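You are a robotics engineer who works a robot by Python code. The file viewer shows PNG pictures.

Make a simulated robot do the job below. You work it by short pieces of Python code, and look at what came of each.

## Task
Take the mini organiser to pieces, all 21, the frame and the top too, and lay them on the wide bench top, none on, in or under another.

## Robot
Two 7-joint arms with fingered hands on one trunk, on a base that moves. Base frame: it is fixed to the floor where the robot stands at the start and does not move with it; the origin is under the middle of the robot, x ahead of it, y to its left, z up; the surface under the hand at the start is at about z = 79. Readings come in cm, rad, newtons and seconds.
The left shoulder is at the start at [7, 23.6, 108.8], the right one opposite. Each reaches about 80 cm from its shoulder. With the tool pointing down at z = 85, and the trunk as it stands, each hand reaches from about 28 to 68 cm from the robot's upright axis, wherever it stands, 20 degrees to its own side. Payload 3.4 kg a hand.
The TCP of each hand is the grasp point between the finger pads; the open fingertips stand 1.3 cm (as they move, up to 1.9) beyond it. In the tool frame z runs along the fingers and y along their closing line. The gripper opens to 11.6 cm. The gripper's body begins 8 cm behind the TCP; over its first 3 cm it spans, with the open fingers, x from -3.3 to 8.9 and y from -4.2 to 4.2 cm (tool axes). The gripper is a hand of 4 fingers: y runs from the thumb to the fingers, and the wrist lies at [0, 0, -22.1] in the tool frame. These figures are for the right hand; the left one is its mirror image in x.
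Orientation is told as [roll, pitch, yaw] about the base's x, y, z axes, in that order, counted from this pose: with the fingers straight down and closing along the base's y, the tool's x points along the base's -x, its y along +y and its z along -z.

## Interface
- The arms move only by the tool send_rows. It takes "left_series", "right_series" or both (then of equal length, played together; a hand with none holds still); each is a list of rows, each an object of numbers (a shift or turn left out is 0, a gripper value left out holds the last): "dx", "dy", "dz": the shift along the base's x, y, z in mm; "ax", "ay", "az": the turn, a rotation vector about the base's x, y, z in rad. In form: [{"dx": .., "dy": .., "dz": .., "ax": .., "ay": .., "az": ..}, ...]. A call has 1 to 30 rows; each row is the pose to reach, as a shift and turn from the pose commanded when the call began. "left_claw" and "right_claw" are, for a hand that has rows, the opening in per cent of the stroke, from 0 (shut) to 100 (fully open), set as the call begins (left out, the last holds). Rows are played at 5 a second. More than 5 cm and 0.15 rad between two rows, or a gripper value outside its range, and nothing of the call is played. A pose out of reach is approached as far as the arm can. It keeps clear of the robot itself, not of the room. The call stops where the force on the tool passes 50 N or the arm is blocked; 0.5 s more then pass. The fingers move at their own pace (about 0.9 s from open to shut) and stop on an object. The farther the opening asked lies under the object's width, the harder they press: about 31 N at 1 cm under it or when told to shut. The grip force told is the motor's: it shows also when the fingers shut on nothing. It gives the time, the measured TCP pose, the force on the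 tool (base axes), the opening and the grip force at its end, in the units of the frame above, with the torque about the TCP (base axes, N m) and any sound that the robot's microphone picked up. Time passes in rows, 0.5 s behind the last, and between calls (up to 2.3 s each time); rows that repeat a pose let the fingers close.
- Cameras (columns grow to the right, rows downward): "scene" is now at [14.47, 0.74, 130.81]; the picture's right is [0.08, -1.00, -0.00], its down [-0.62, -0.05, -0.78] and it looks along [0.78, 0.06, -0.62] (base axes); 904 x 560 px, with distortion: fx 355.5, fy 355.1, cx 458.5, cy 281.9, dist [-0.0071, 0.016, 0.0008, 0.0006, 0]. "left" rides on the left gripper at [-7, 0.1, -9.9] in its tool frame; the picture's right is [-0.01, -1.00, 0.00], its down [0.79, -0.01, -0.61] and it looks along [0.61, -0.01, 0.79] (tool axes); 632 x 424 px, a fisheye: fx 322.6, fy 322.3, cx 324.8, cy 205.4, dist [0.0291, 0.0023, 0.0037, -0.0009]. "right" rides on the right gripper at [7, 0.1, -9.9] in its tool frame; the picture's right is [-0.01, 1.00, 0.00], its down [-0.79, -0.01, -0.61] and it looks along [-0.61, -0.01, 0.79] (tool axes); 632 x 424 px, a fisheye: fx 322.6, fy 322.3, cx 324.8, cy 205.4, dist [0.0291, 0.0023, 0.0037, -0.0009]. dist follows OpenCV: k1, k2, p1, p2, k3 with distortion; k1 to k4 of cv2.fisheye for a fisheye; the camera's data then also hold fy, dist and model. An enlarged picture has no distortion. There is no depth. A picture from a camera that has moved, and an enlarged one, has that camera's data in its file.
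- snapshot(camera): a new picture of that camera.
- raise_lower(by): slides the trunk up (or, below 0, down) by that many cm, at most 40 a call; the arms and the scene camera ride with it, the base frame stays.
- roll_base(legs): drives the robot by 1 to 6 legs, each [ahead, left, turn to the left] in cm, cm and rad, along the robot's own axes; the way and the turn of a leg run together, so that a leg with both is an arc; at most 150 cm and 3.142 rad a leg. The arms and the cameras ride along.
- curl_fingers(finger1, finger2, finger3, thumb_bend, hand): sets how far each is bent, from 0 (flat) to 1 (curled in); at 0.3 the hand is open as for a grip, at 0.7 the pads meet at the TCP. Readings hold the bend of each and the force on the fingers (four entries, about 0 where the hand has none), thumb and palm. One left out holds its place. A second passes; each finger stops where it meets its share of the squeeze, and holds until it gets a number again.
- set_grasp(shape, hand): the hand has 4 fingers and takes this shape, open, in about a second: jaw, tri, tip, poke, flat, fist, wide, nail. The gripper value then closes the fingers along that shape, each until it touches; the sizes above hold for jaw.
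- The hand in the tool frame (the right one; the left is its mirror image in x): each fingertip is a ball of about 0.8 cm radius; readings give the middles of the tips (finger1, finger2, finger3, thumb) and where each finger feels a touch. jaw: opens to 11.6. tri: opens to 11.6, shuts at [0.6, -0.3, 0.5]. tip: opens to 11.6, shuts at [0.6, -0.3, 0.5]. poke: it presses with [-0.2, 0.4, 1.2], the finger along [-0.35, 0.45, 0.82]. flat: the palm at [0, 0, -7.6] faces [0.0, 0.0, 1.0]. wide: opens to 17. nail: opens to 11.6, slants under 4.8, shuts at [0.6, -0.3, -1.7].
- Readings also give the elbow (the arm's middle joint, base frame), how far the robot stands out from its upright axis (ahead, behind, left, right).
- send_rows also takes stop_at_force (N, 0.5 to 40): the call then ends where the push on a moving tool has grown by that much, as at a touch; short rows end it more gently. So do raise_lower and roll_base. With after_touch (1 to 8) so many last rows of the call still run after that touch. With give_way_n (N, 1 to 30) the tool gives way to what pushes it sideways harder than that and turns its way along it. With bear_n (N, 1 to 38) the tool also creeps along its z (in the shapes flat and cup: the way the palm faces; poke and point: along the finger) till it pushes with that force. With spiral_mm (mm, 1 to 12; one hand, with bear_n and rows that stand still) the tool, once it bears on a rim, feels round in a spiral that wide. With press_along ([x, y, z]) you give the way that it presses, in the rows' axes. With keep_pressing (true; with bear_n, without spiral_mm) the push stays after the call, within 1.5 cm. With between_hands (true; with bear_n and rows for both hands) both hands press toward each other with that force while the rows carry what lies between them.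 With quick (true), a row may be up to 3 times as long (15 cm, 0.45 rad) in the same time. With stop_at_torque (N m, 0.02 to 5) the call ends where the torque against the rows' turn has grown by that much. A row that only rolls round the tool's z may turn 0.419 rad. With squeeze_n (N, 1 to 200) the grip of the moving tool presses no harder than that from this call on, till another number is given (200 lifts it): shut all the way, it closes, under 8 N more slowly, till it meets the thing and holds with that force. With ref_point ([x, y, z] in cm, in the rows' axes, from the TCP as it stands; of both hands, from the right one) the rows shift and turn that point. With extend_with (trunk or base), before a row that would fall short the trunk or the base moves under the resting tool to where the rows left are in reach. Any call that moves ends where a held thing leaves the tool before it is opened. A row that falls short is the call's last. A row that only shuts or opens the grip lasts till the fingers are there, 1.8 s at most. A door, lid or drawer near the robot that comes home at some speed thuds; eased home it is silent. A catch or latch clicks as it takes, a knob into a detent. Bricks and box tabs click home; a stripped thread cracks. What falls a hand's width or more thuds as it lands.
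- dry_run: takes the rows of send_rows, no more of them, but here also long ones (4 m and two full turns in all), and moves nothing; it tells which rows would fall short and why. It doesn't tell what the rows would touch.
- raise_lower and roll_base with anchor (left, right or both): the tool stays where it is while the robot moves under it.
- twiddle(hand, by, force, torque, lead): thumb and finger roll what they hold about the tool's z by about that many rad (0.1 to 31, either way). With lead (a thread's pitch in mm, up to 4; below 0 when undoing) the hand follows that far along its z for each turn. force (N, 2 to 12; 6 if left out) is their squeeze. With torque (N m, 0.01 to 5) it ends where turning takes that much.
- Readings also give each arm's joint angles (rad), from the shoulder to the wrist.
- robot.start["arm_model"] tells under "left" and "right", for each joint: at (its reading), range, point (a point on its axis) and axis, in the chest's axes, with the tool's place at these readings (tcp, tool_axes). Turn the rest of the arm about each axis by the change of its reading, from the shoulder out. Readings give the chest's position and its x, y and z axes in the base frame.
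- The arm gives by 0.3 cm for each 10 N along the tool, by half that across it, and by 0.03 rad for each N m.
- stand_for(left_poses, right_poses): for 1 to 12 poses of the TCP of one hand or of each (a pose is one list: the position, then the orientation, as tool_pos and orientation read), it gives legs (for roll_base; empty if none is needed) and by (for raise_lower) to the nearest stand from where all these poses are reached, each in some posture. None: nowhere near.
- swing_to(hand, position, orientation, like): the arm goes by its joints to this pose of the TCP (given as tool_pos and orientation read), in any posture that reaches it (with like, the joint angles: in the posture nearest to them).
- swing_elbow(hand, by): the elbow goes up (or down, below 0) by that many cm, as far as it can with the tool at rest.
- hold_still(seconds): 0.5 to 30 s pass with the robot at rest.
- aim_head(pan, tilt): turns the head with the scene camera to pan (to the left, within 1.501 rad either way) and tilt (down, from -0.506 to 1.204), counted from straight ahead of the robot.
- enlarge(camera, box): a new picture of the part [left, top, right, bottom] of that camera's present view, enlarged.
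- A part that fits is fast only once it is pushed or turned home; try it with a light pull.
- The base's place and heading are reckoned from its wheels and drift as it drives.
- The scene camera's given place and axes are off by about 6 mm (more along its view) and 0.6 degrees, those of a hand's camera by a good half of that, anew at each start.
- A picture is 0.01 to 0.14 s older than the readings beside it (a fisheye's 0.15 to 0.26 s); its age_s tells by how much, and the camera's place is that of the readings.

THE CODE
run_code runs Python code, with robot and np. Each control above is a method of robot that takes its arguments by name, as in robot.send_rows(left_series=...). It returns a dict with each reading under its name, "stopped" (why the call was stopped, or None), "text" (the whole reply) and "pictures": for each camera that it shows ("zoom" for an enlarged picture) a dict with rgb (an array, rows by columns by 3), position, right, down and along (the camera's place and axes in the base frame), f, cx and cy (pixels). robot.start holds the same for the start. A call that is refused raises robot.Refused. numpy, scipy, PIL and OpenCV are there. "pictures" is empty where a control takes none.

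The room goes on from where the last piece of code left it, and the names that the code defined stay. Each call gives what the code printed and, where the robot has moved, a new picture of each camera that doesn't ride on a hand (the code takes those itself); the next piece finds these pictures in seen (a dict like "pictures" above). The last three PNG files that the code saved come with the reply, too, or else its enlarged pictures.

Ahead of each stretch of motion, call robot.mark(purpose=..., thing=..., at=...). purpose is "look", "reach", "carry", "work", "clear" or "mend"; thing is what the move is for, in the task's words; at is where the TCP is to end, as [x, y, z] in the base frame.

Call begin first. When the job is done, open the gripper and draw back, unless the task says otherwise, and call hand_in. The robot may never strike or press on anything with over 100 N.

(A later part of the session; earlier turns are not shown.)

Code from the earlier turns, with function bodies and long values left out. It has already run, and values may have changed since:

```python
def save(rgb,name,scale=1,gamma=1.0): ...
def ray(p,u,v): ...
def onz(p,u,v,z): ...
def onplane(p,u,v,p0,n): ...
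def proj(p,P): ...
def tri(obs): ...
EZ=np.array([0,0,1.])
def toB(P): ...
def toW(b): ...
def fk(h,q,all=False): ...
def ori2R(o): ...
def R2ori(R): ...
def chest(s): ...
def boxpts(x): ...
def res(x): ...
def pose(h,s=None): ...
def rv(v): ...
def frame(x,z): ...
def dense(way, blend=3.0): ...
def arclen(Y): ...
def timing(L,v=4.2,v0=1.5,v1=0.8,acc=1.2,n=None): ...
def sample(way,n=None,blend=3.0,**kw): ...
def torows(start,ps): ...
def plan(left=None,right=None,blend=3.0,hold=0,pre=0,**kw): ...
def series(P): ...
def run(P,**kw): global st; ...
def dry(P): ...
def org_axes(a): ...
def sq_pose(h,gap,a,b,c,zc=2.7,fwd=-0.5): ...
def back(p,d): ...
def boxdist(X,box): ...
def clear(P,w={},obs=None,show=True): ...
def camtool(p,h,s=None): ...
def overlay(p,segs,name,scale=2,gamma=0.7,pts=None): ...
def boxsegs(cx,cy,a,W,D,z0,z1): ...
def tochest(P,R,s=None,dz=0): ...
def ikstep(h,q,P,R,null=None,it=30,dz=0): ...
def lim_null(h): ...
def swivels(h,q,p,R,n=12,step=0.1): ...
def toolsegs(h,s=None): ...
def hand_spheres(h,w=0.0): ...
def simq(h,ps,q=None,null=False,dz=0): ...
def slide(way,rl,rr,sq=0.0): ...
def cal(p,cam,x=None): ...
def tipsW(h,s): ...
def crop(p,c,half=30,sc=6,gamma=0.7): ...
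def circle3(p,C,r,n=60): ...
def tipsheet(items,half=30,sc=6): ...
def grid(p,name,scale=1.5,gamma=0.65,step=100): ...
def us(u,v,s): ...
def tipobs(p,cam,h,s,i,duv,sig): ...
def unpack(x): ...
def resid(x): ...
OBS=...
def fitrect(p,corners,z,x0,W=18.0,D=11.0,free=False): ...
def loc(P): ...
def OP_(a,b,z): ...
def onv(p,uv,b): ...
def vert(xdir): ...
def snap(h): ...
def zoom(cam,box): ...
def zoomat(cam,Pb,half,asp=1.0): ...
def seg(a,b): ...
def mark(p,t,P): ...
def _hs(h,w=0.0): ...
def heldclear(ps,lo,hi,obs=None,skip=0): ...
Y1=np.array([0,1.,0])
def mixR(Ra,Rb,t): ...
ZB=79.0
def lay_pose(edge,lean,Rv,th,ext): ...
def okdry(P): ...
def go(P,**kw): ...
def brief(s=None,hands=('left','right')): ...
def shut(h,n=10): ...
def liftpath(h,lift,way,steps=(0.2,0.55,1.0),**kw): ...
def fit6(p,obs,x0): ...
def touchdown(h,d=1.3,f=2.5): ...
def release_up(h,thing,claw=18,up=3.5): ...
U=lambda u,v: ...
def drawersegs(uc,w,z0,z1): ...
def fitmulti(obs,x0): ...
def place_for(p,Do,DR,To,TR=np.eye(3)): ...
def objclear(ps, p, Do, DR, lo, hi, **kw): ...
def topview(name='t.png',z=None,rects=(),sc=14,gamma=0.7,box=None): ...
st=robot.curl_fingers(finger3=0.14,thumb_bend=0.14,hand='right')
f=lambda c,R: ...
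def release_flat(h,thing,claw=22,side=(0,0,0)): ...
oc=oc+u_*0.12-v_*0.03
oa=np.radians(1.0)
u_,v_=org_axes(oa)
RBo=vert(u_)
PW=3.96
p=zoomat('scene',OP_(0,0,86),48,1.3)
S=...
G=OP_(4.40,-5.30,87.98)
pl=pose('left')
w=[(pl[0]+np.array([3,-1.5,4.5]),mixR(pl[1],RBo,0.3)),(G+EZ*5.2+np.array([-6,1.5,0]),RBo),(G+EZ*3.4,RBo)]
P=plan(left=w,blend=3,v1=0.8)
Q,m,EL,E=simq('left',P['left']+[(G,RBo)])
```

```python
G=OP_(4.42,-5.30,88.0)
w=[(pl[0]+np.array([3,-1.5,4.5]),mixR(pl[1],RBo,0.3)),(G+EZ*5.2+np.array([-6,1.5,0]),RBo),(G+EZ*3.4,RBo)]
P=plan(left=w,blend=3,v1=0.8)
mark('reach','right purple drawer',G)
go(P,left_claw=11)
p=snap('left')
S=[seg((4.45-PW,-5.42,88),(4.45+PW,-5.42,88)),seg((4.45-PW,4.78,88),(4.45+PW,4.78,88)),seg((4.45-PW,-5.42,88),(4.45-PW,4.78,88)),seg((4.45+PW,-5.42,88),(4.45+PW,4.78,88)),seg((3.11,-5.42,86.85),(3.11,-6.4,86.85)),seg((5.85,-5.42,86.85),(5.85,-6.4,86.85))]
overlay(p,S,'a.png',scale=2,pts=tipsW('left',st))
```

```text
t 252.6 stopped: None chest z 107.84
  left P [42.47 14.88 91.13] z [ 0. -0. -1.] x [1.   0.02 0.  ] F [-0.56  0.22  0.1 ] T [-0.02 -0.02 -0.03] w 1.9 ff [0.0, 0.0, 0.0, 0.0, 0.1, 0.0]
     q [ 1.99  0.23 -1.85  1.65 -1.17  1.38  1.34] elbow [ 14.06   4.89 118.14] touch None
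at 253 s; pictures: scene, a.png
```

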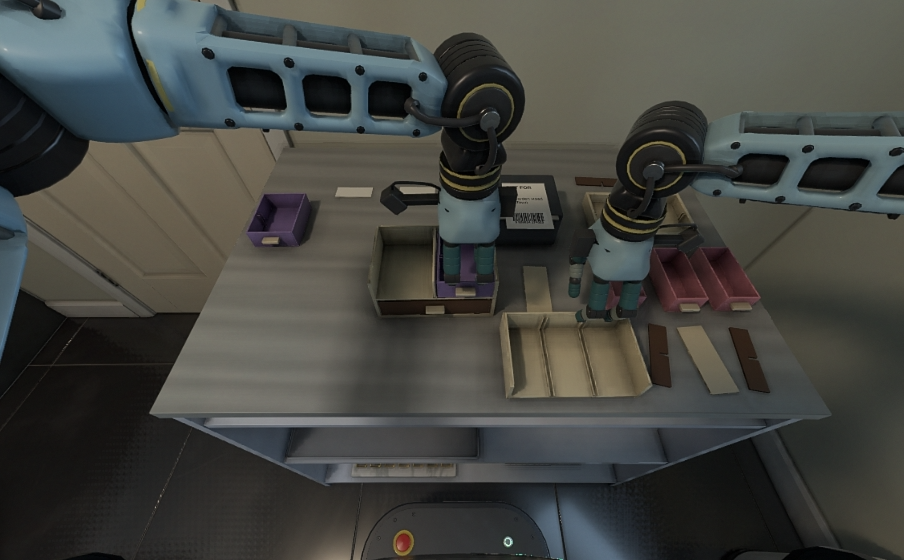

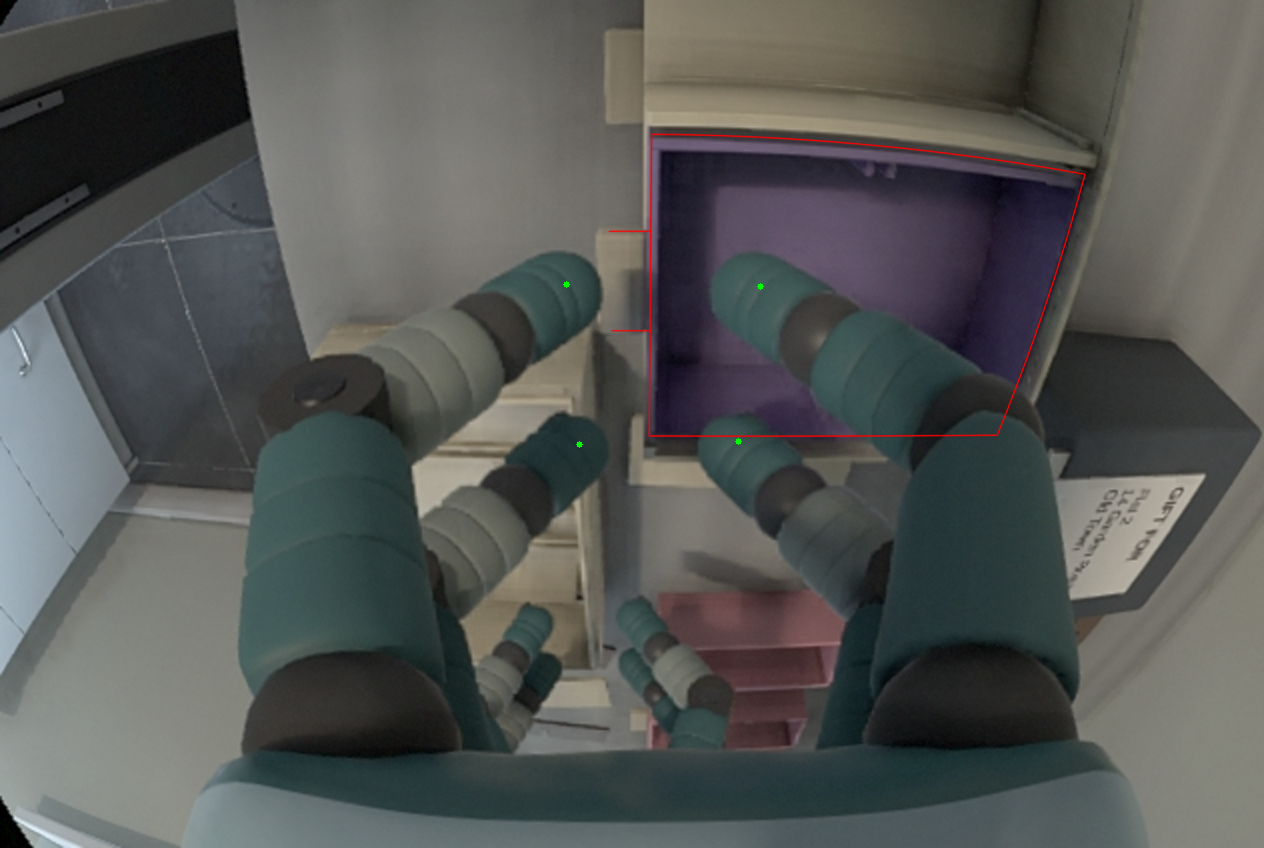

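```python
pl=pose('left')
run({'left':[(pl[0]+(G-pl[0])*t,mixR(pl[1],RBo,t)) for t in (0.3,0.6,0.85,1.0)]},stop_at_force=5)
assert st['stopped'] is None
shut('left',20)
print(st['left_fingertips'],loc(toW(pose('left')[0])))
p=snap('left');overlay(p,S,'a.png',scale=2,pts=tipsW('left',st))
```

```text
t 254.3 stopped: None chest z 107.84
  left P [42.36 14.8  88.11] z [ 0.  0. -1.] x [1.   0.02 0.  ] F [ 0.02  0.32 -0.6 ] T [-0.02  0.01 -0.01] w 1.9 ff [0.0, 0.0, 0.0, 0.0, 0.1, 0.0]
     q [ 1.95  0.23 -1.89  1.67 -1.22  1.32  1.36] elbow [ 13.96   5.15 116.98] touch None
t 255.9 stopped: None chest z 107.84
  left P [42.33 14.76 88.07] z [ 0. -0. -1.] x [1.   0.02 0.  ] F [-0.1  -1.36  0.5 ] T [-0.1   0.01  0.12] w 0.11 ff [19.1, 18.2, 17.7, 0.1, 17.9, 0.1]
     q [ 1.95  0.23 -1.89  1.67 -1.22  1.32  1.36] elbow [ 13.96   5.15 116.98] touch [[-1.87, 0.29, 0.38], [1.46, 1.33, 1.39], [1.9, -0.02, 0.36], [-1.93, -0.09, 0.39]]
[[-1.91, 0.71, 0.39], [1.8, 1.2, 0.45], [1.89, -0.51, 0.25], [-1.91, -0.48, 0.25]] [ 4.41 -5.32 88.07]
at 256 s; pictures: scene, a.png
```

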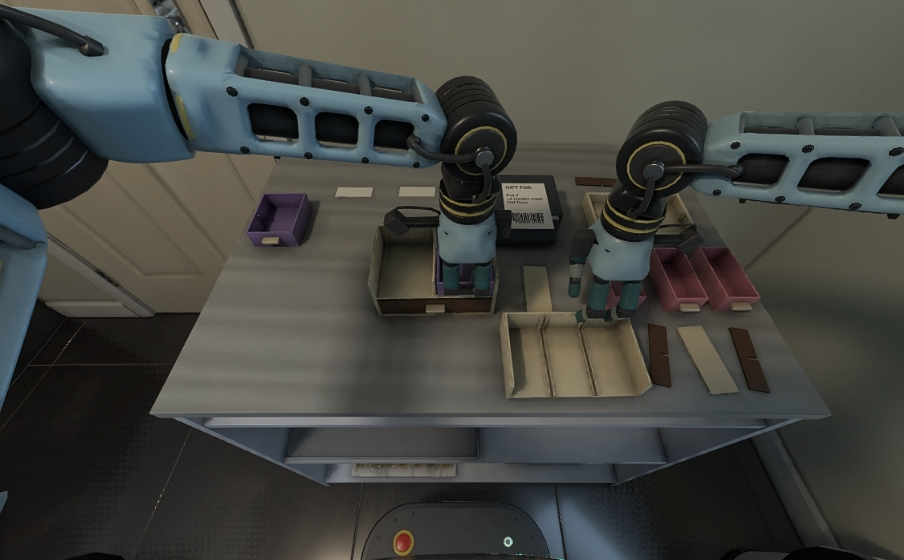

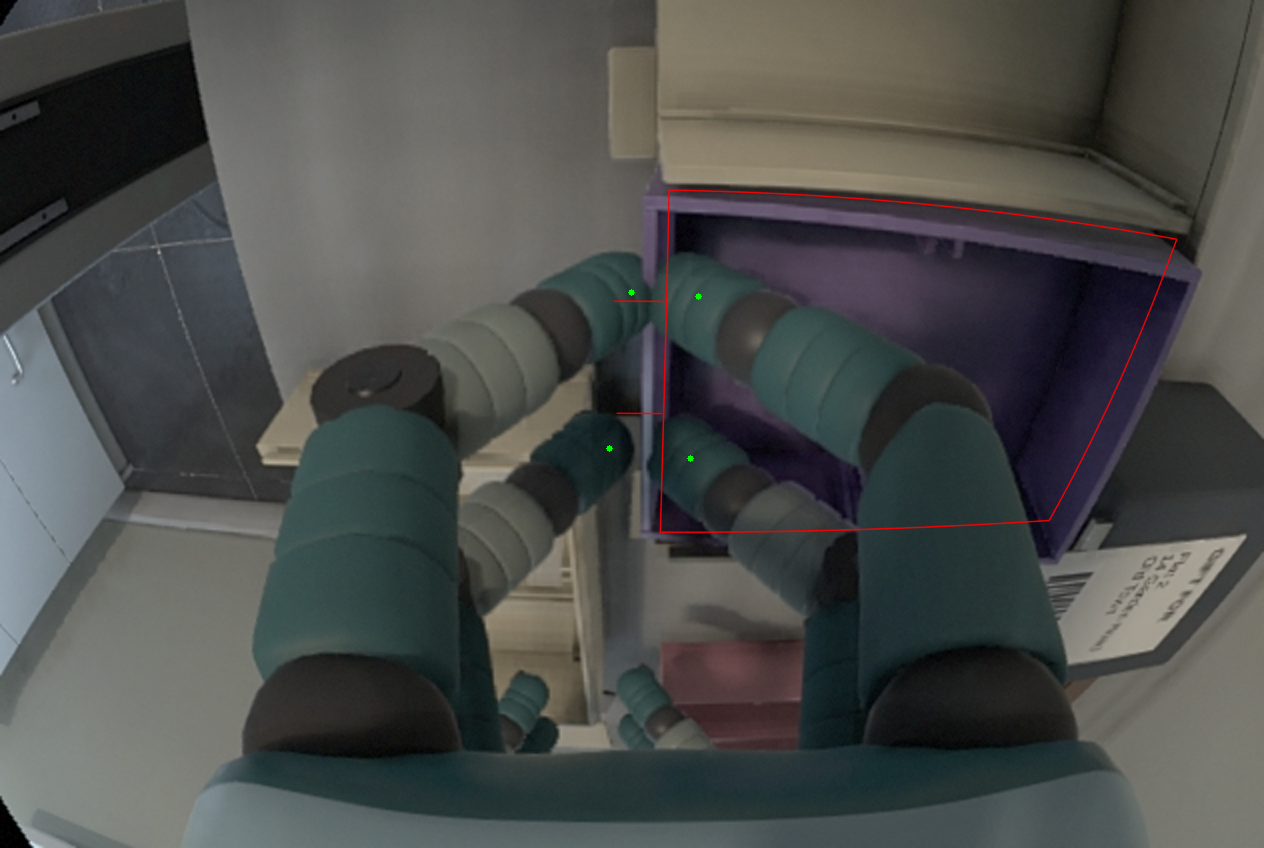

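```python
obs=[(p,(-PW,0,0),us(645,196,2),1),(p,(-PW,10.2,0),us(1200,272,2),1),(p,(PW,10.2,0),us(1058,562,2),1),(p,(PW,0,0),us(642,537,2),1)]
Do,DR=fitmulti(obs,np.r_[OP_(4.45,-5.42,88),0,0,0])
print(loc(toW(Do)),[loc(toW(Do+DR@np.array(x))) for x in [(PW,10.2,-3.75),(-PW,10.2,-3.75),(PW,0,-3.75),(-PW,0,-3.75)]])
```

```text
fit [42.48 14.29 88.06] [ 7.32 -0.25  1.08] res [-0.1  0.1  0.6 -0.8 -1.5  0.6  0.9  0.1]
[ 4.55 -5.79 88.06] [array([ 8.51,  4.81, 85.66]), array([ 0.59,  4.8 , 85.62]), array([ 8.53, -5.31, 84.36]), array([ 0.61, -5.32, 84.32])]
at 256 s; pictures: none, as the robot has not moved
```

```python
pl=pose('left')
To=(20.3,29.3,ZB+3.75+0.6)
T=place_for(pl,Do,DR,To);print(T)
way=[(pl[0]+EZ*7.3+np.array([-3,1,0]),mixR(pl[1],T[1],0.2)),(np.array([T[0][0]+0.5,T[0][1]-1,pl[0][2]+7.3]),T[1]),(T[0]+EZ*2.6,T[1])]
P=liftpath('left',6.2,way,steps=(0.12,0.36,0.68,1.0),blend=3.0)
print(len(P['left']));clear(P,{'left':0.3});objclear(P['left'],pl,Do,DR,(-PW,-1.2,-3.75),(PW,10.2,0),skip=4);dry(P)
for a,R in P['left']: print(a)
```

```text
(array([20.16, 29.77, 83.3 ]), array([[ 1.  ,  0.  , -0.  ],
       [ 0.  , -0.99, -0.13],
       [-0.  ,  0.13, -0.99]]))
17
clear {'left:bench': (5.27, 16), 'left:org': (-1.44, 0), 'left:st3': (4.69, 0), 'left:purple1': (5.29, 16), 'hands': (4.2, 0)}
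held clear {'bench': (3.2, 16.0), 'org': (2.27, 4.0), 'pd1': (4.94, 16.0), 'purple1': (3.64, 16.0)}
DRY 17 rows: every row is in reach
left fingertips at the last pose, as now bent (base frame): [[74.1, 7.0, 85.6], [75.0, 3.3, 85.6], [76.6, 3.9, 85.5], [75.2, 7.5, 85.5]]
[42.33 14.76 88.81]
[42.33 14.76 90.3 ]
[42.33 14.76 92.29]
[42.33 14.76 94.27]
[40.5  15.4  94.92]
[38.05 16.71 95.31]
[35.09 18.72 95.37]
[31.91 20.94 95.37]
[28.73 23.15 95.37]
[25.58 25.35 95.37]
[22.74 27.32 95.35]
[20.79 28.79 93.85]
[20.45 29.19 91.39]
[20.34 29.41 89.33]
[20.26 29.58 87.73]
[20.2  29.7  86.59]
[20.16 29.77 85.9 ]
at 256 s; pictures: scene
```

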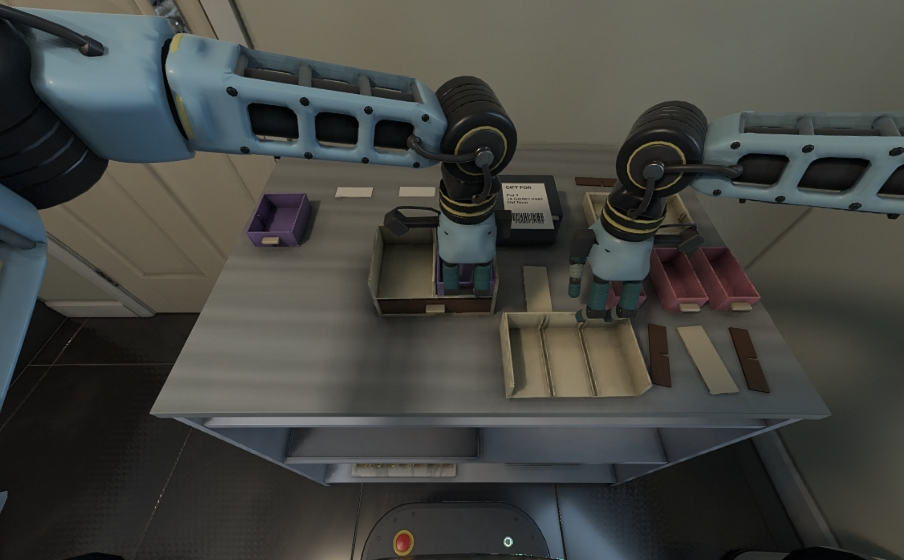

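```python
mark('carry','right purple drawer',T[0]-EZ*0.6)
go(P)
p=snap('left');p1=pose('left')
M=p1[1]@pl[1].T;Do1=p1[0]+M@(Do-pl[0]);DR1=M@DR
cs=[(-PW,0,0),(-PW,10.2,0),(PW,10.2,0),(PW,0,0)]
overlay(p,[(toW(Do1+DR1@np.array(cs[i])),toW(Do1+DR1@np.array(cs[(i+1)%4]))) for i in range(4)],'a.png',scale=2)
```

```text
t 260.6 stopped: None chest z 107.72
  left P [20.1  29.82 85.94] z [-0.01 -0.13 -0.99] x [ 1. -0. -0.] F [-0.28  0.65 -1.1 ] T [-0.04 -0.    0.02] w 0.08 ff [18.7, 18.7, 17.0, 0.0, 20.4, 0.0]
     q [ 1.78  0.47 -1.96  1.05 -1.2   1.52  0.52] elbow [  7.53   4.53 111.92] touch [[-1.78, 0.19, 0.37], [1.54, 1.27, 1.36], [1.85, -0.04, 0.41], [-1.97, -0.1, 0.35]]
at 261 s; pictures: scene, a.png
```

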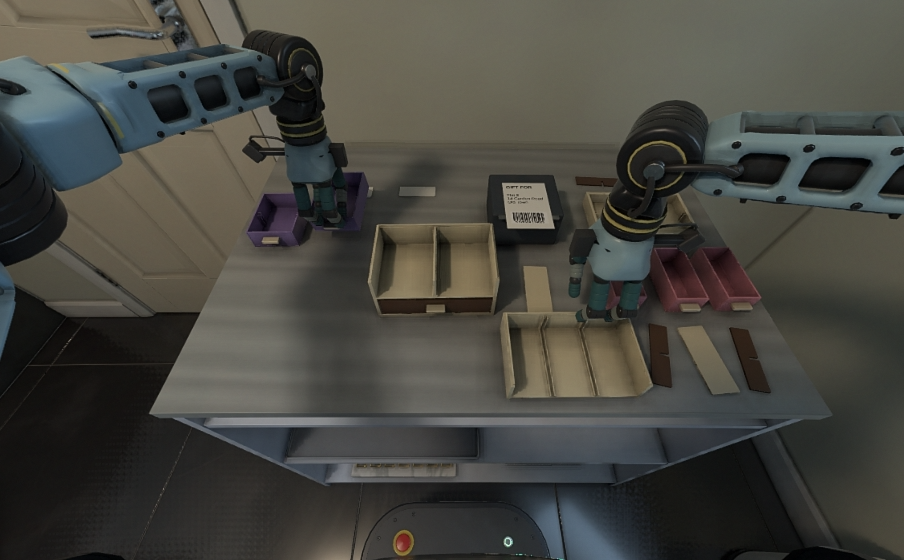

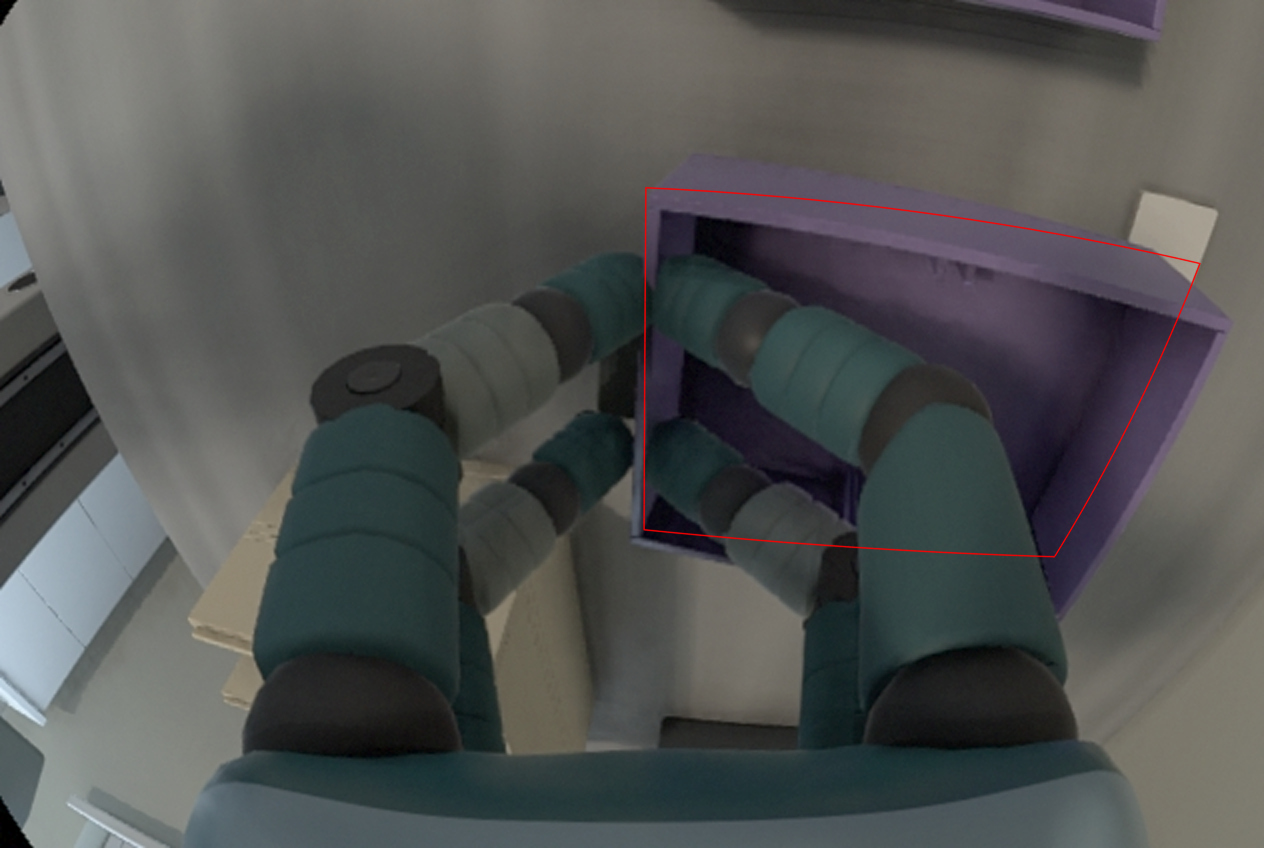

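```python
obs=[(p,(-PW,0,0),us(649,197,2),1),(p,(-PW,10.2,0),us(1231,323,2),1),(p,(PW,10.2,0),us(1060,620,2),0.4),(p,(PW,0,0),us(632,543,2),1),(p,(-PW,0,-3.75),us(692,154,2),0.7)]
Do2,DR2=fitmulti(obs,np.r_[Do1,0,0,0])
T=place_for(p1,Do2,DR2,To);print(T)
z=zoomat('scene',OP_(0,0,86),48,1.3)
S=boxsegs(oc[0],oc[1],oa,18,11,79,88.4)+[seg((0,-5.45,88.2),(0,4.9,88.2))]
overlay(z,S,'a.png',scale=1.5)
```

```text
fit [20.38 29.28 86.2 ] [ 7.74 -2.16 -2.01] res [-0.2  0.3 -0.1 -0.3 -0.9  0.5  0.2  0.4  0.8 -0.8]
(array([19.99, 29.8 , 83.03]), array([[ 1.  ,  0.04, -0.04],
       [ 0.03, -0.96, -0.26],
       [-0.04,  0.26, -0.96]]))
at 261 s; pictures: a.png
```

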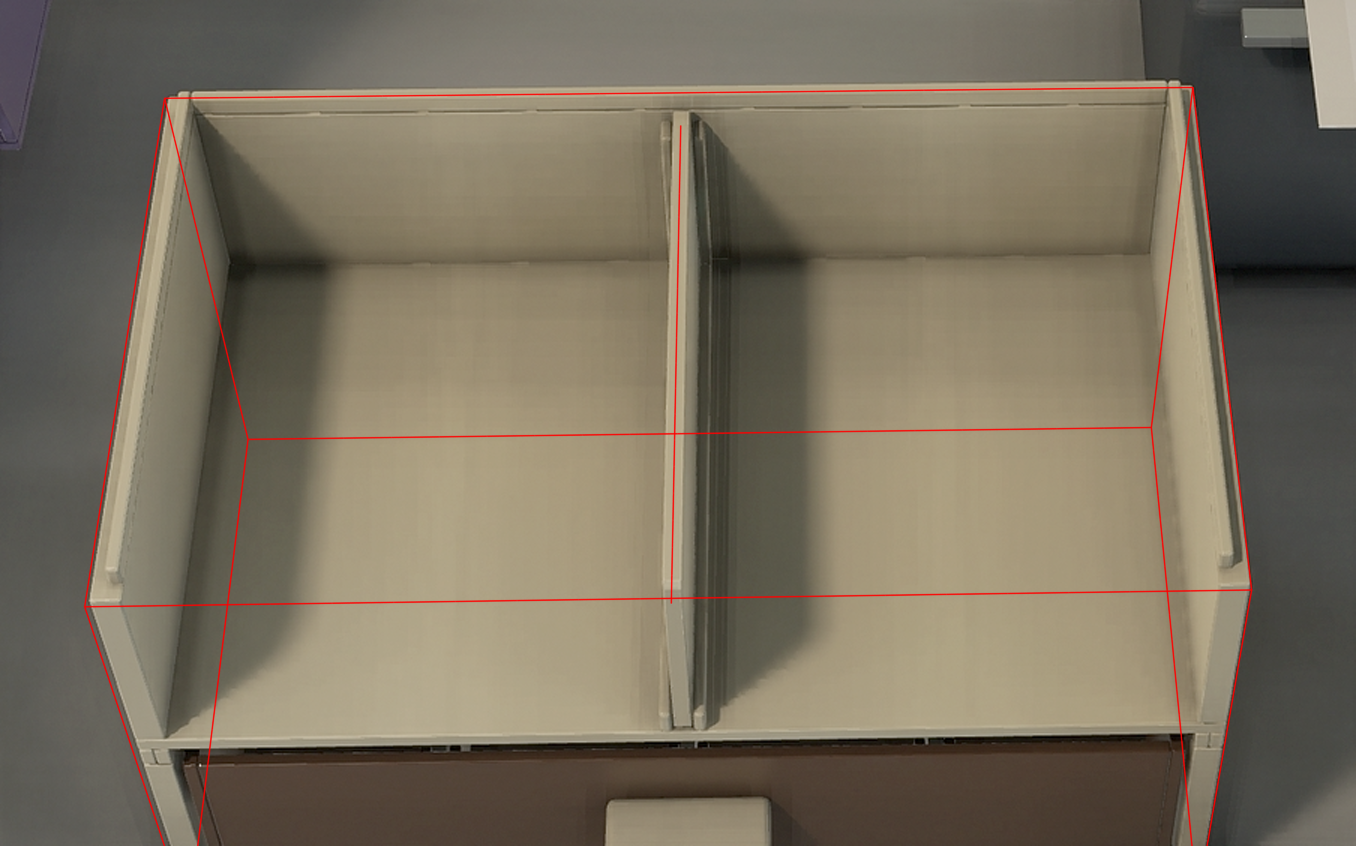

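```python
P={'left':[(p1[0]+(T[0]-p1[0])*t,mixR(p1[1],T[1],min(1,t*1.15))) for t in (0.3,0.62,0.87,1.0)]}
go(P)
touchdown('left',1.3,2.5)
```

```text
t 261.8 stopped: None chest z 107.72
  left P [20.15 29.78 83.06] z [-0.04 -0.26 -0.97] x [ 1.    0.03 -0.05] F [-0.43 -0.26 -0.6 ] T [-0.03  0.01  0.02] w 0.08 ff [18.5, 19.1, 17.1, 0.1, 20.6, 0.0]
     q [ 1.66  0.3  -1.97  0.74 -1.17  1.65  0.42] elbow [ 11.82   6.69 108.9 ] touch [[-1.79, 0.2, 0.34], [1.44, 1.16, 1.37], [1.82, -0.09, 0.42], [-1.85, -0.12, 0.5]]
t 263.2 stopped: stopped in row 4 (left hand): the force on the tool changed by as much as was asked; the commanded pose now lies on the row's line, as far along as the tool got chest z 107.71
  left P [20.05 29.75 82.56] z [-0.04 -0.26 -0.97] x [ 1.    0.03 -0.04] F [-0.02 -0.32  0.2 ] T [0.04 0.01 0.01] w 0.13 ff [18.4, 19.5, 18.4, 0.1, 19.8, 0.1]
     q [ 1.66  0.3  -1.97  0.74 -1.17  1.64  0.42] elbow [ 12.27   6.33 109.07] touch [[-1.77, 0.2, 0.31], [1.52, 1.24, 1.44], [1.82, 0.02, 0.51], [-1.95, -0.11, 0.48]]
  >> stopped in row 4 (left hand): the force on the tool changed by as much as was asked; the commanded pose now lies on the row's line, as far along as the tool got
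touch height 3.5600000000000023
at 263 s; pictures: scene
```

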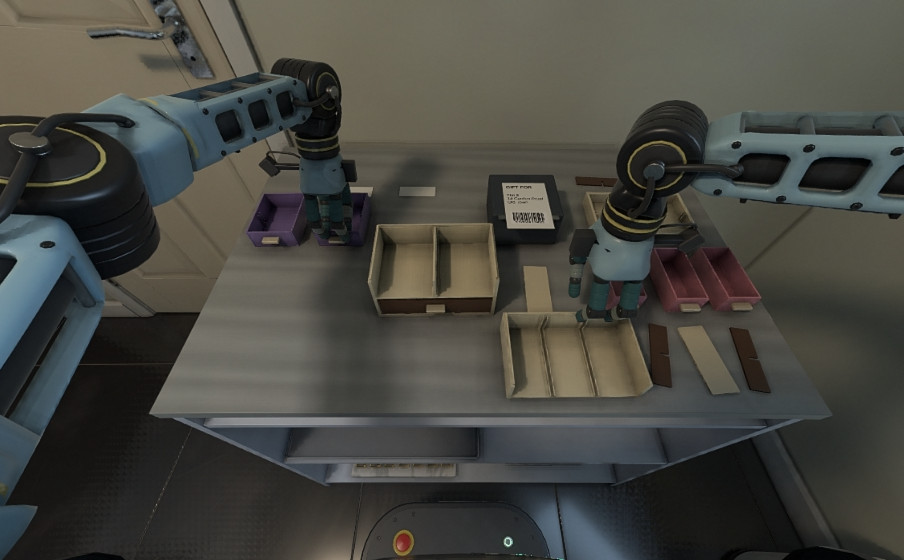

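```python
release_up('left','right purple drawer',claw=11,up=3.8)
OBS['purple2']=(20.3,34.4,0,8,10.4,79.0,82.8)
z=zoomat('scene',OP_(0,0,86),48,1.3)
overlay(z,S,'a.png',scale=1.5)
topview()
for nm,Rg in (('far',vert(-v_)),('near',vert(v_))):
    G=OP_(0,-0.2,87.7);pl=pose('left')
    opts=[('e2',lay_pose((39,34,0),(-1,0,0),Rg if nm=='far' else Rg,np.radians(38),3.45)),('e1',lay_pose((35,39,0),(0,-1,0),RBo,np.radians(35),3.45))]
    for n2,L in opts:
        way=[pl,(G+EZ*5,Rg),(G,Rg),(G+EZ*6.5,Rg),(L[0]+EZ*10,L[1]),L]
        ps=sample(way,blend=0.5)
        Q,m,EL,E=simq('left',ps);print(nm,n2,'margin',m.min(0),'err',np.abs(E).max(),'qend',Q[-1]);clear({'left':[L]},{'left':2})
```

```text
t 265.1 stopped: None chest z 107.72
  left P [20.11 29.66 86.36] z [-0.04 -0.26 -0.97] x [ 1.    0.03 -0.04] F [-0.92 -0.71  0.1 ] T [ 0.   -0.04  0.02] w 1.92 ff [0.0, 0.0, 0.0, 0.0, 0.0, 0.1]
     q [ 1.72  0.31 -1.95  0.76 -1.16  1.7   0.43] elbow [ 11.66   6.25 110.93] touch None
far e2 margin [1.09 0.71 0.62 0.74 1.53 0.31 1.76] err 0.001811671175655406 qend [ 1.4   0.3  -1.52  0.78 -1.06  1.19 -1.24]
clear {'left:bench': (0.35, 0), 'left:org': (2.35, 0), 'left:purple2': (5.29, 0), 'hands': (22.6, 0)}
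far e1 margin [1.07 0.67 0.54 0.74 0.9  0.31 1.69] err 0.0005703558165092768 qend [ 1.71  0.27 -2.02  1.34 -1.96  0.94  1.32]
clear {'left:bench': (0.51, 0), 'left:org': (1.41, 0), 'left:pd2': (4.74, 0), 'hands': (16.6, 0)}
near e2 margin [0.89 0.67 0.51 0.74 1.71 0.32 0.31] err 0.000921553550501185 qend [ 1.5   0.3  -1.77  0.77 -0.81  1.12  1.84]
clear {'left:bench': (0.35, 0), 'left:org': (-0.15, 0), 'left:purple2': (5.29, 0), 'hands': (22.6, 0)}
near e1 margin [0.86 0.59 0.35 0.74 1.04 0.32 0.32] err 0.0006719848645059061 qend [ 1.84  0.2  -2.21  1.34 -1.82  0.82  1.37]
clear {'left:bench': (0.51, 0), 'left:org': (1.41, 0), 'left:pd2': (4.74, 0), 'hands': (16.6, 0)}
at 265 s; pictures: scene, a.png, t.png
```

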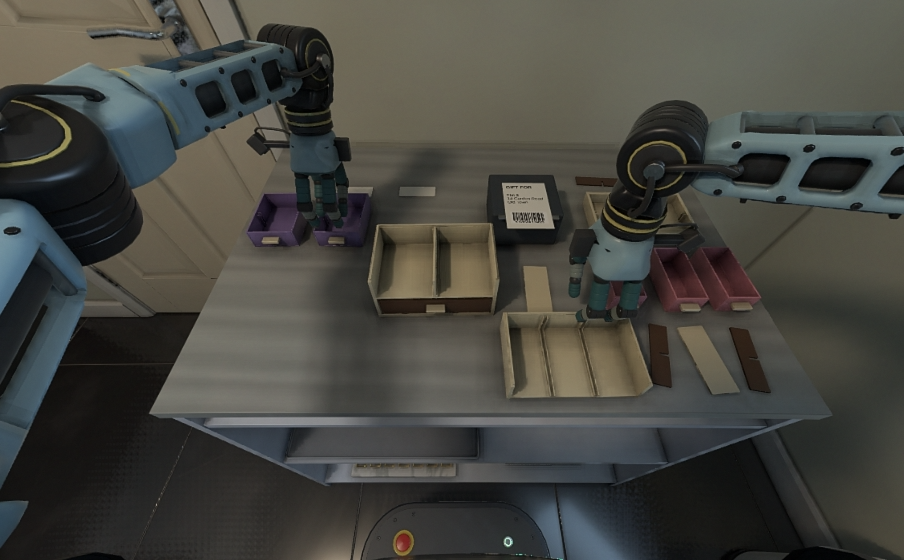

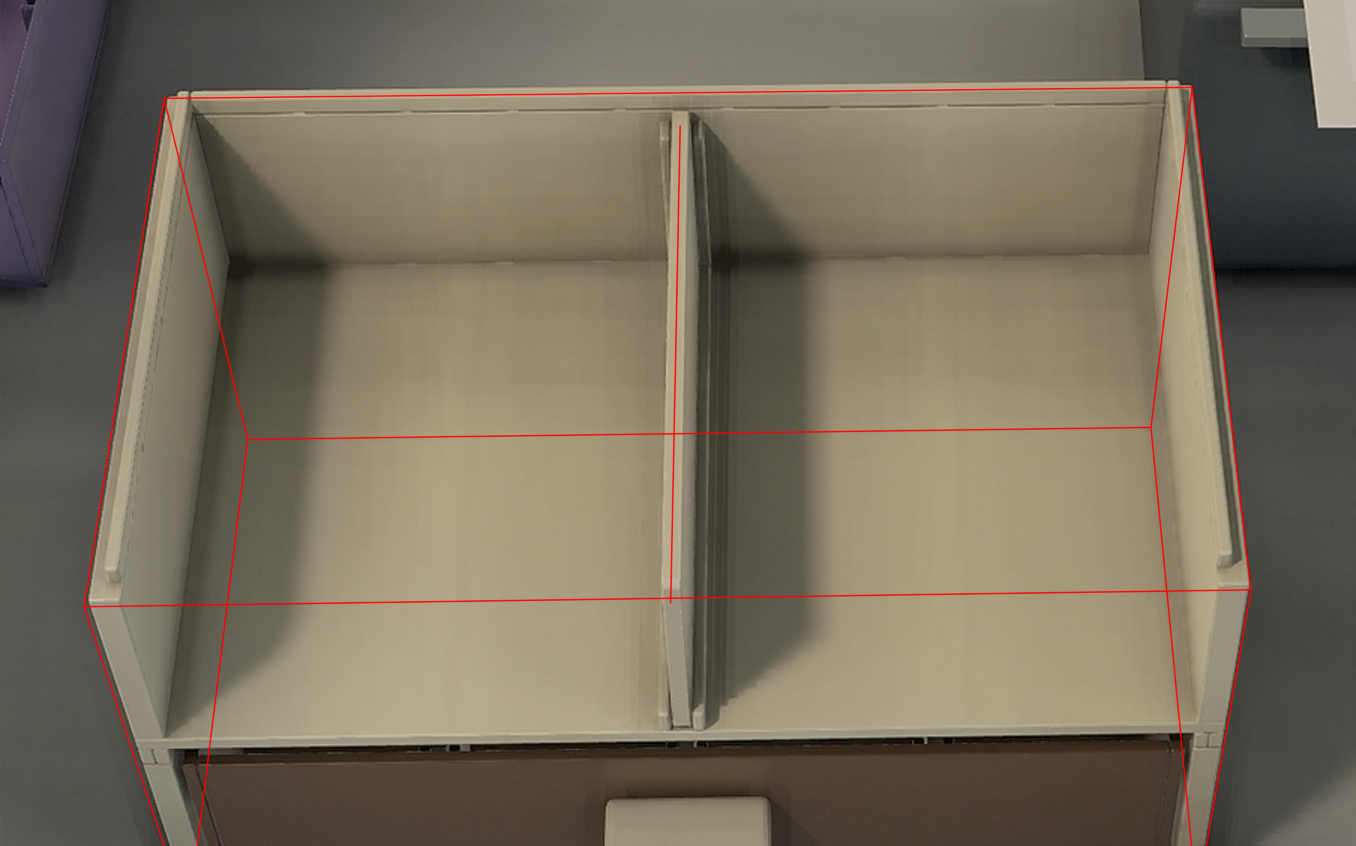

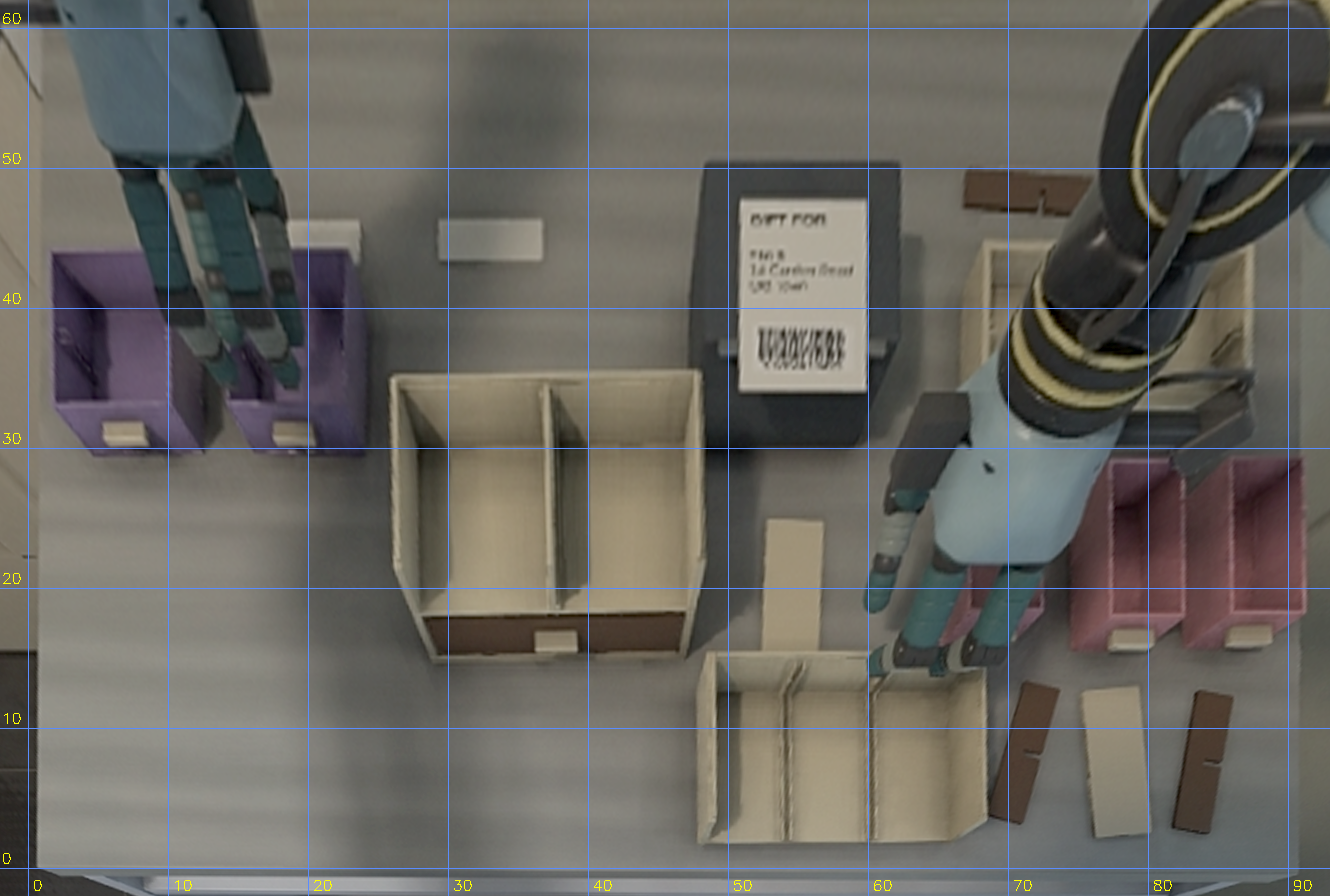

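```python
print(loc(onz(z,*U(672,589),88.3)),loc(onz(z,*U(681,113),88.3)),loc(onz(z,*U(682,725),84.35)))
Rg=vert(-v_);G=OP_(0.02,-0.05,87.7);pl=pose('left')
w=[(pl[0]+np.array([2,-1.5,5.2]),mixR(pl[1],Rg,0.25)),(G+EZ*5.2+np.array([-4,2,0]),mixR(pl[1],Rg,0.9)),(G+EZ*3.6,Rg)]
P=plan(left=w,blend=3,v1=0.8)
print(len(P['left']));c=clear(P,{'left':2})
assert c['left:org'][0]>0.8 and c['hands'][0]>3
mark('reach','middle partition',G)
go(P,left_claw=11)
p=snap('left')
S2=[seg((0.02+d,-5.25,88.2),(0.02+d,5.1,88.2)) for d in (-0.15,0.15)]
overlay(p,S2,'a.png',scale=2,pts=tipsW('left',st))
```

```text
[ 0.03 -5.26 88.3 ] [ 0.02  5.09 88.3 ] [ 0.01 -5.14 84.35]
15
clear {'left:org': (1.05, 14), 'left:purple2': (2.36, 0), 'hands': (10.8, 14)}
t 269.0 stopped: None chest z 107.91
  left P [37.69 20.04 91.23] z [-0.   -0.01 -1.  ] x [ 0.02 -1.    0.01] F [-1.17 -0.51 -1.1 ] T [0.   0.01 0.  ] w 1.92 ff [0.0, 0.0, 0.0, 0.0, 0.0, 0.0]
     q [ 1.85  0.34 -1.75  1.53 -1.3   1.51 -0.39] elbow [ 10.98   5.46 114.93] touch None
at 269 s; pictures: scene, a.png
```

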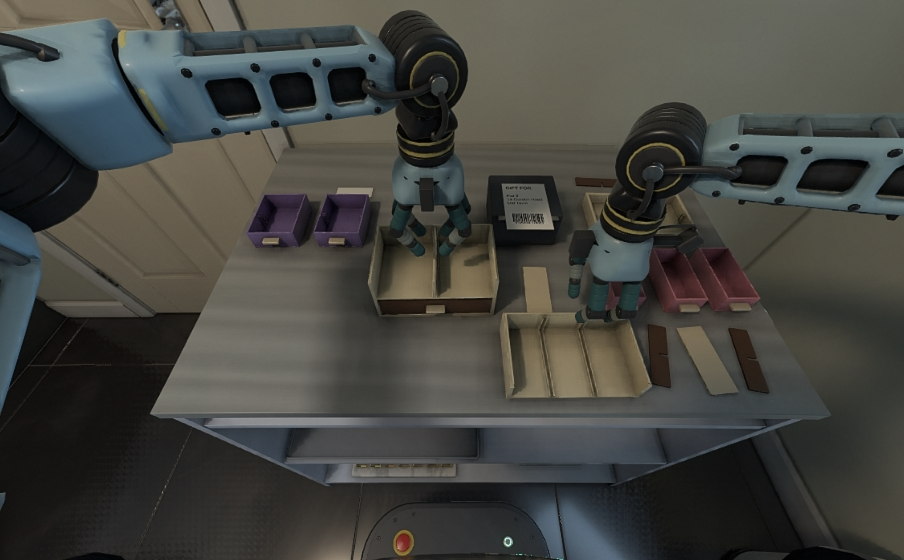

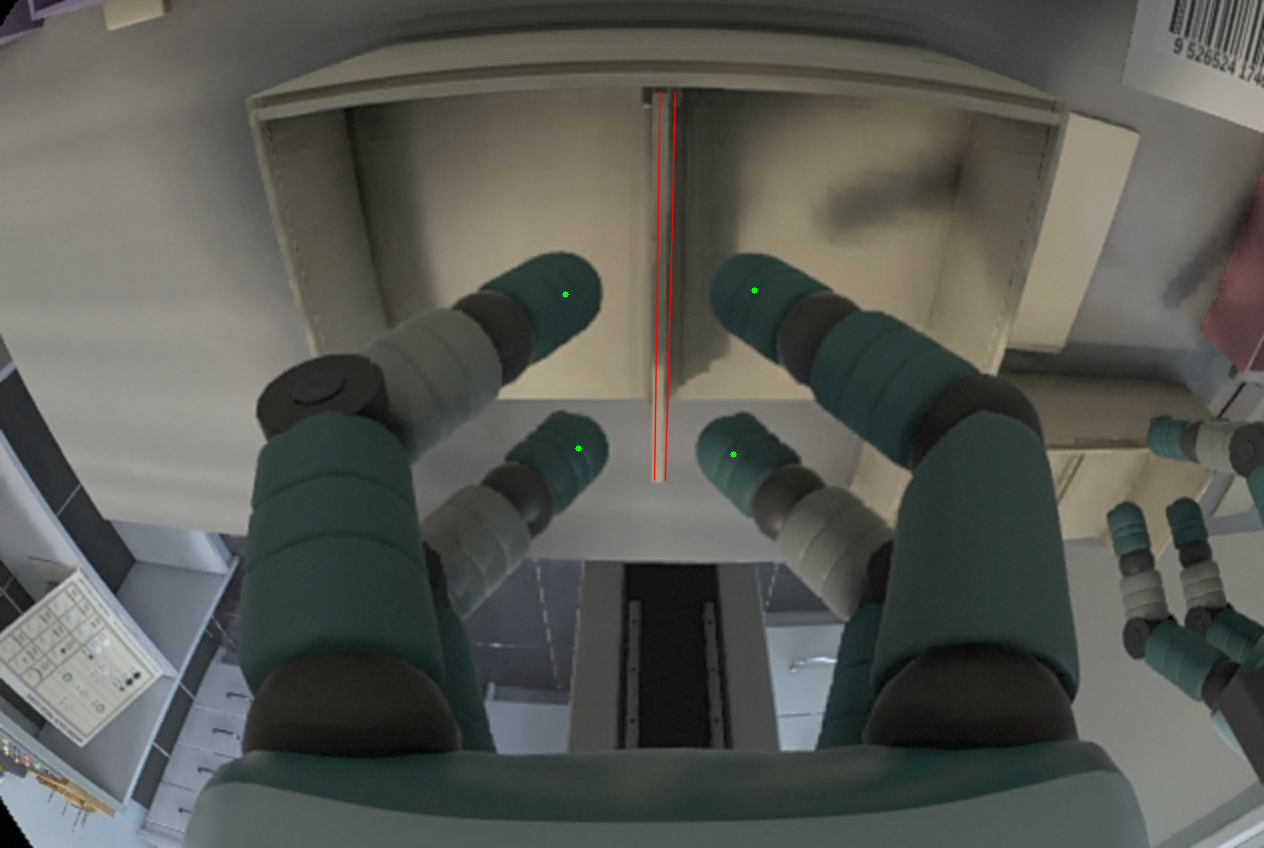

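```python
G=OP_(-0.02,-0.05,87.65);pl=pose('left')
run({'left':[(pl[0]+(G-pl[0])*t,mixR(pl[1],Rg,t)) for t in (0.3,0.6,0.85,1.0)]},stop_at_force=5)
assert st['stopped'] is None
shut('left',10)
pl=pose('left');ext=pl[0][2]-84.3;print('ext',ext)
L=lay_pose((39.5,34.6,0),(-1,0,0),vert(-Y1),np.radians(40),ext)
way=[(pl[0]+EZ*6.3+np.array([0,2.5,0]),pl[1]),(np.array([L[0][0],L[0][1]-0.5,pl[0][2]+5.6]),mixR(pl[1],L[1],0.55)),(L[0]+EZ*4,L[1]),(L[0]+EZ*0.5,L[1])]
P=liftpath('left',5.4,way,steps=(0.08,0.3,0.65,1.0),blend=2.2)
print(len(P['left']));clear(P,{'left':0.3});heldclear(P['left'],(-5.2,-0.15,-0.65),(5.2,0.15,ext),skip=3);dry(P)
for a,R in P['left']: print(a,R[:,2])
```

```text
t 271.0 stopped: None chest z 107.91
  left P [37.77 19.98 87.76] z [ 0.  0. -1.] x [ 0.02 -1.    0.  ] F [ 0.36 -1.   -0.8 ] T [-0.    0.02 -0.02] w 1.92 ff [0.1, 0.1, 0.0, 0.0, 0.0, 0.1]
     q [ 1.79  0.35 -1.78  1.56 -1.36  1.44 -0.38] elbow [ 10.82   5.58 113.3 ] touch None
t 272.4 stopped: None chest z 107.91
  left P [37.92 20.05 87.72] z [ 0.  0. -1.] x [ 0.01 -1.   -0.  ] F [ 0.72  0.47 -0.1 ] T [-0.02 -0.   -0.06] w 0.02 ff [6.0, 7.4, 6.0, 0.0, 8.6, 0.0]
     q [ 1.79  0.35 -1.78  1.56 -1.36  1.44 -0.38] elbow [ 10.82   5.58 113.3 ] touch [[-1.89, 0.21, 0.41], [1.96, 0.11, 0.46], [1.89, -0.22, 0.4], [-1.92, -0.17, 0.48]]
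ext 3.4200000000000017
15
clear {'left:bench': (1.29, 14), 'left:org': (-2.11, 0), 'left:purple2': (5.55, 14), 'hands': (11.1, 3)}
held clear {'bench': (0.65, 14.0), 'org': (0.89, 3.0), 'pd2': (4.35, 14.0)}
DRY 15 rows: every row is in reach
left fingertips at the last pose, as now bent (base frame): [[87.8, -7.7, 81.6], [84.3, -9.2, 81.5], [84.7, -10.1, 82.5], [88.2, -8.8, 82.4]]
[37.92 20.05 88.15] [ 0.  0. -1.]
[37.92 20.05 89.34] [ 0.  0. -1.]
[37.92 20.05 91.23] [ 0.  0. -1.]
[37.92 20.05 93.12] [ 0.  0. -1.]
[37.9  22.06 93.71] [ 0.01  0.   -1.  ]
[37.79 24.93 93.88] [ 0.08  0.   -1.  ]
[37.61 28.42 93.66] [ 0.2   0.   -0.98]
[37.41 32.14 93.43] [ 0.32  0.   -0.95]
[37.31 34.11 92.13] [ 0.42  0.   -0.91]
[37.3  34.33 89.86] [ 0.51  0.   -0.86]
[37.3  34.46 87.89] [ 0.58  0.   -0.82]
[37.3  34.56 85.95] [ 0.63  0.   -0.78]
[37.3  34.6  84.27] [ 0.64  0.   -0.77]
[37.3  34.6  83.08] [ 0.64 -0.   -0.77]
[37.3  34.6  82.37] [ 0.64  0.   -0.77]
at 272 s; pictures: scene
```

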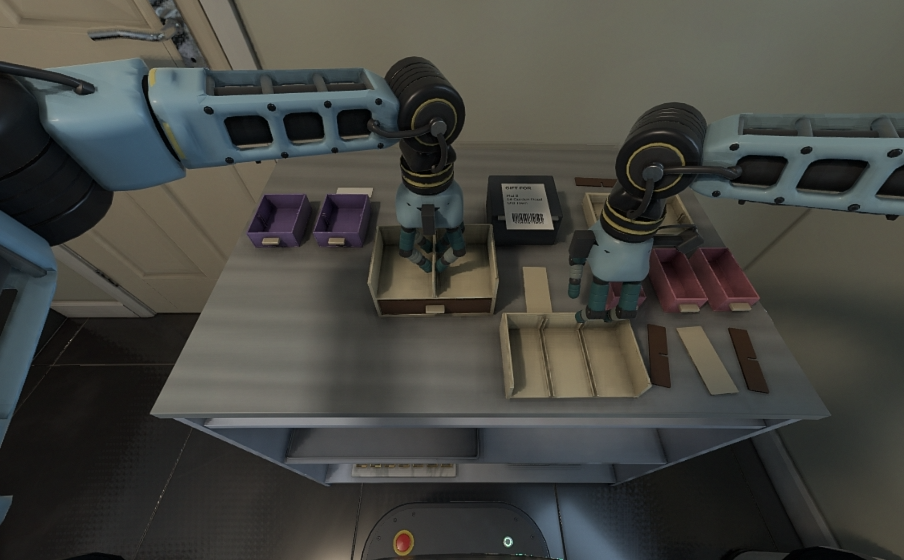

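```python
way=[(pl[0]+EZ*6.9+np.array([0,2.5,0]),pl[1]),(np.array([L[0][0],L[0][1]-0.3,pl[0][2]+6.2]),mixR(pl[1],L[1],0.55)),(L[0]+EZ*4,L[1]),(L[0]+EZ*0.5,L[1])]
P=liftpath('left',6.1,way,steps=(0.08,0.3,0.65,1.0),blend=2.2)
heldclear(P['left'],(-5.2,-0.15,-0.65),(5.2,0.15,ext),skip=3);clear({'left':P['left'][3:]},{'left':0.3})
mark('carry','middle partition',L[0])
go(P)
p=snap('left');p1=pose('left')
cs=[(-5.2,0,-0.6),(5.2,0,-0.6),(5.2,0,ext),(-5.2,0,ext)]
overlay(p,[(toW(p1[0]+p1[1]@np.array(cs[i])),toW(p1[0]+p1[1]@np.array(cs[(i+1)%4]))) for i in range(4)],'a.png',scale=2)
```

```text
held clear {'bench': (0.65, 14.0), 'org': (1.59, 3.0), 'pd2': (4.35, 14.0)}
clear {'left:bench': (1.29, 11), 'left:org': (2.95, 11), 'left:purple2': (5.55, 11), 'hands': (11.1, 0)}
t 276.4 stopped: None chest z 107.91
  left P [37.23 34.62 82.38] z [ 0.64 -0.   -0.77] x [ 0.   -1.    0.01] F [ 0.43 -0.28 -0.3 ] T [-0.01  0.   -0.02] w 0.02 ff [9.5, 9.7, 9.3, 0.1, 9.7, 0.1]
     q [ 1.37  0.29 -1.44  0.76 -1.09  1.21 -1.26] elbow [ 12.07   5.99 102.85] touch [[-1.88, 0.17, 0.43], [1.84, 0.04, 0.53], [1.89, -0.2, 0.34], [-1.7, -0.16, 0.51]]
at 276 s; pictures: scene, a.png
```

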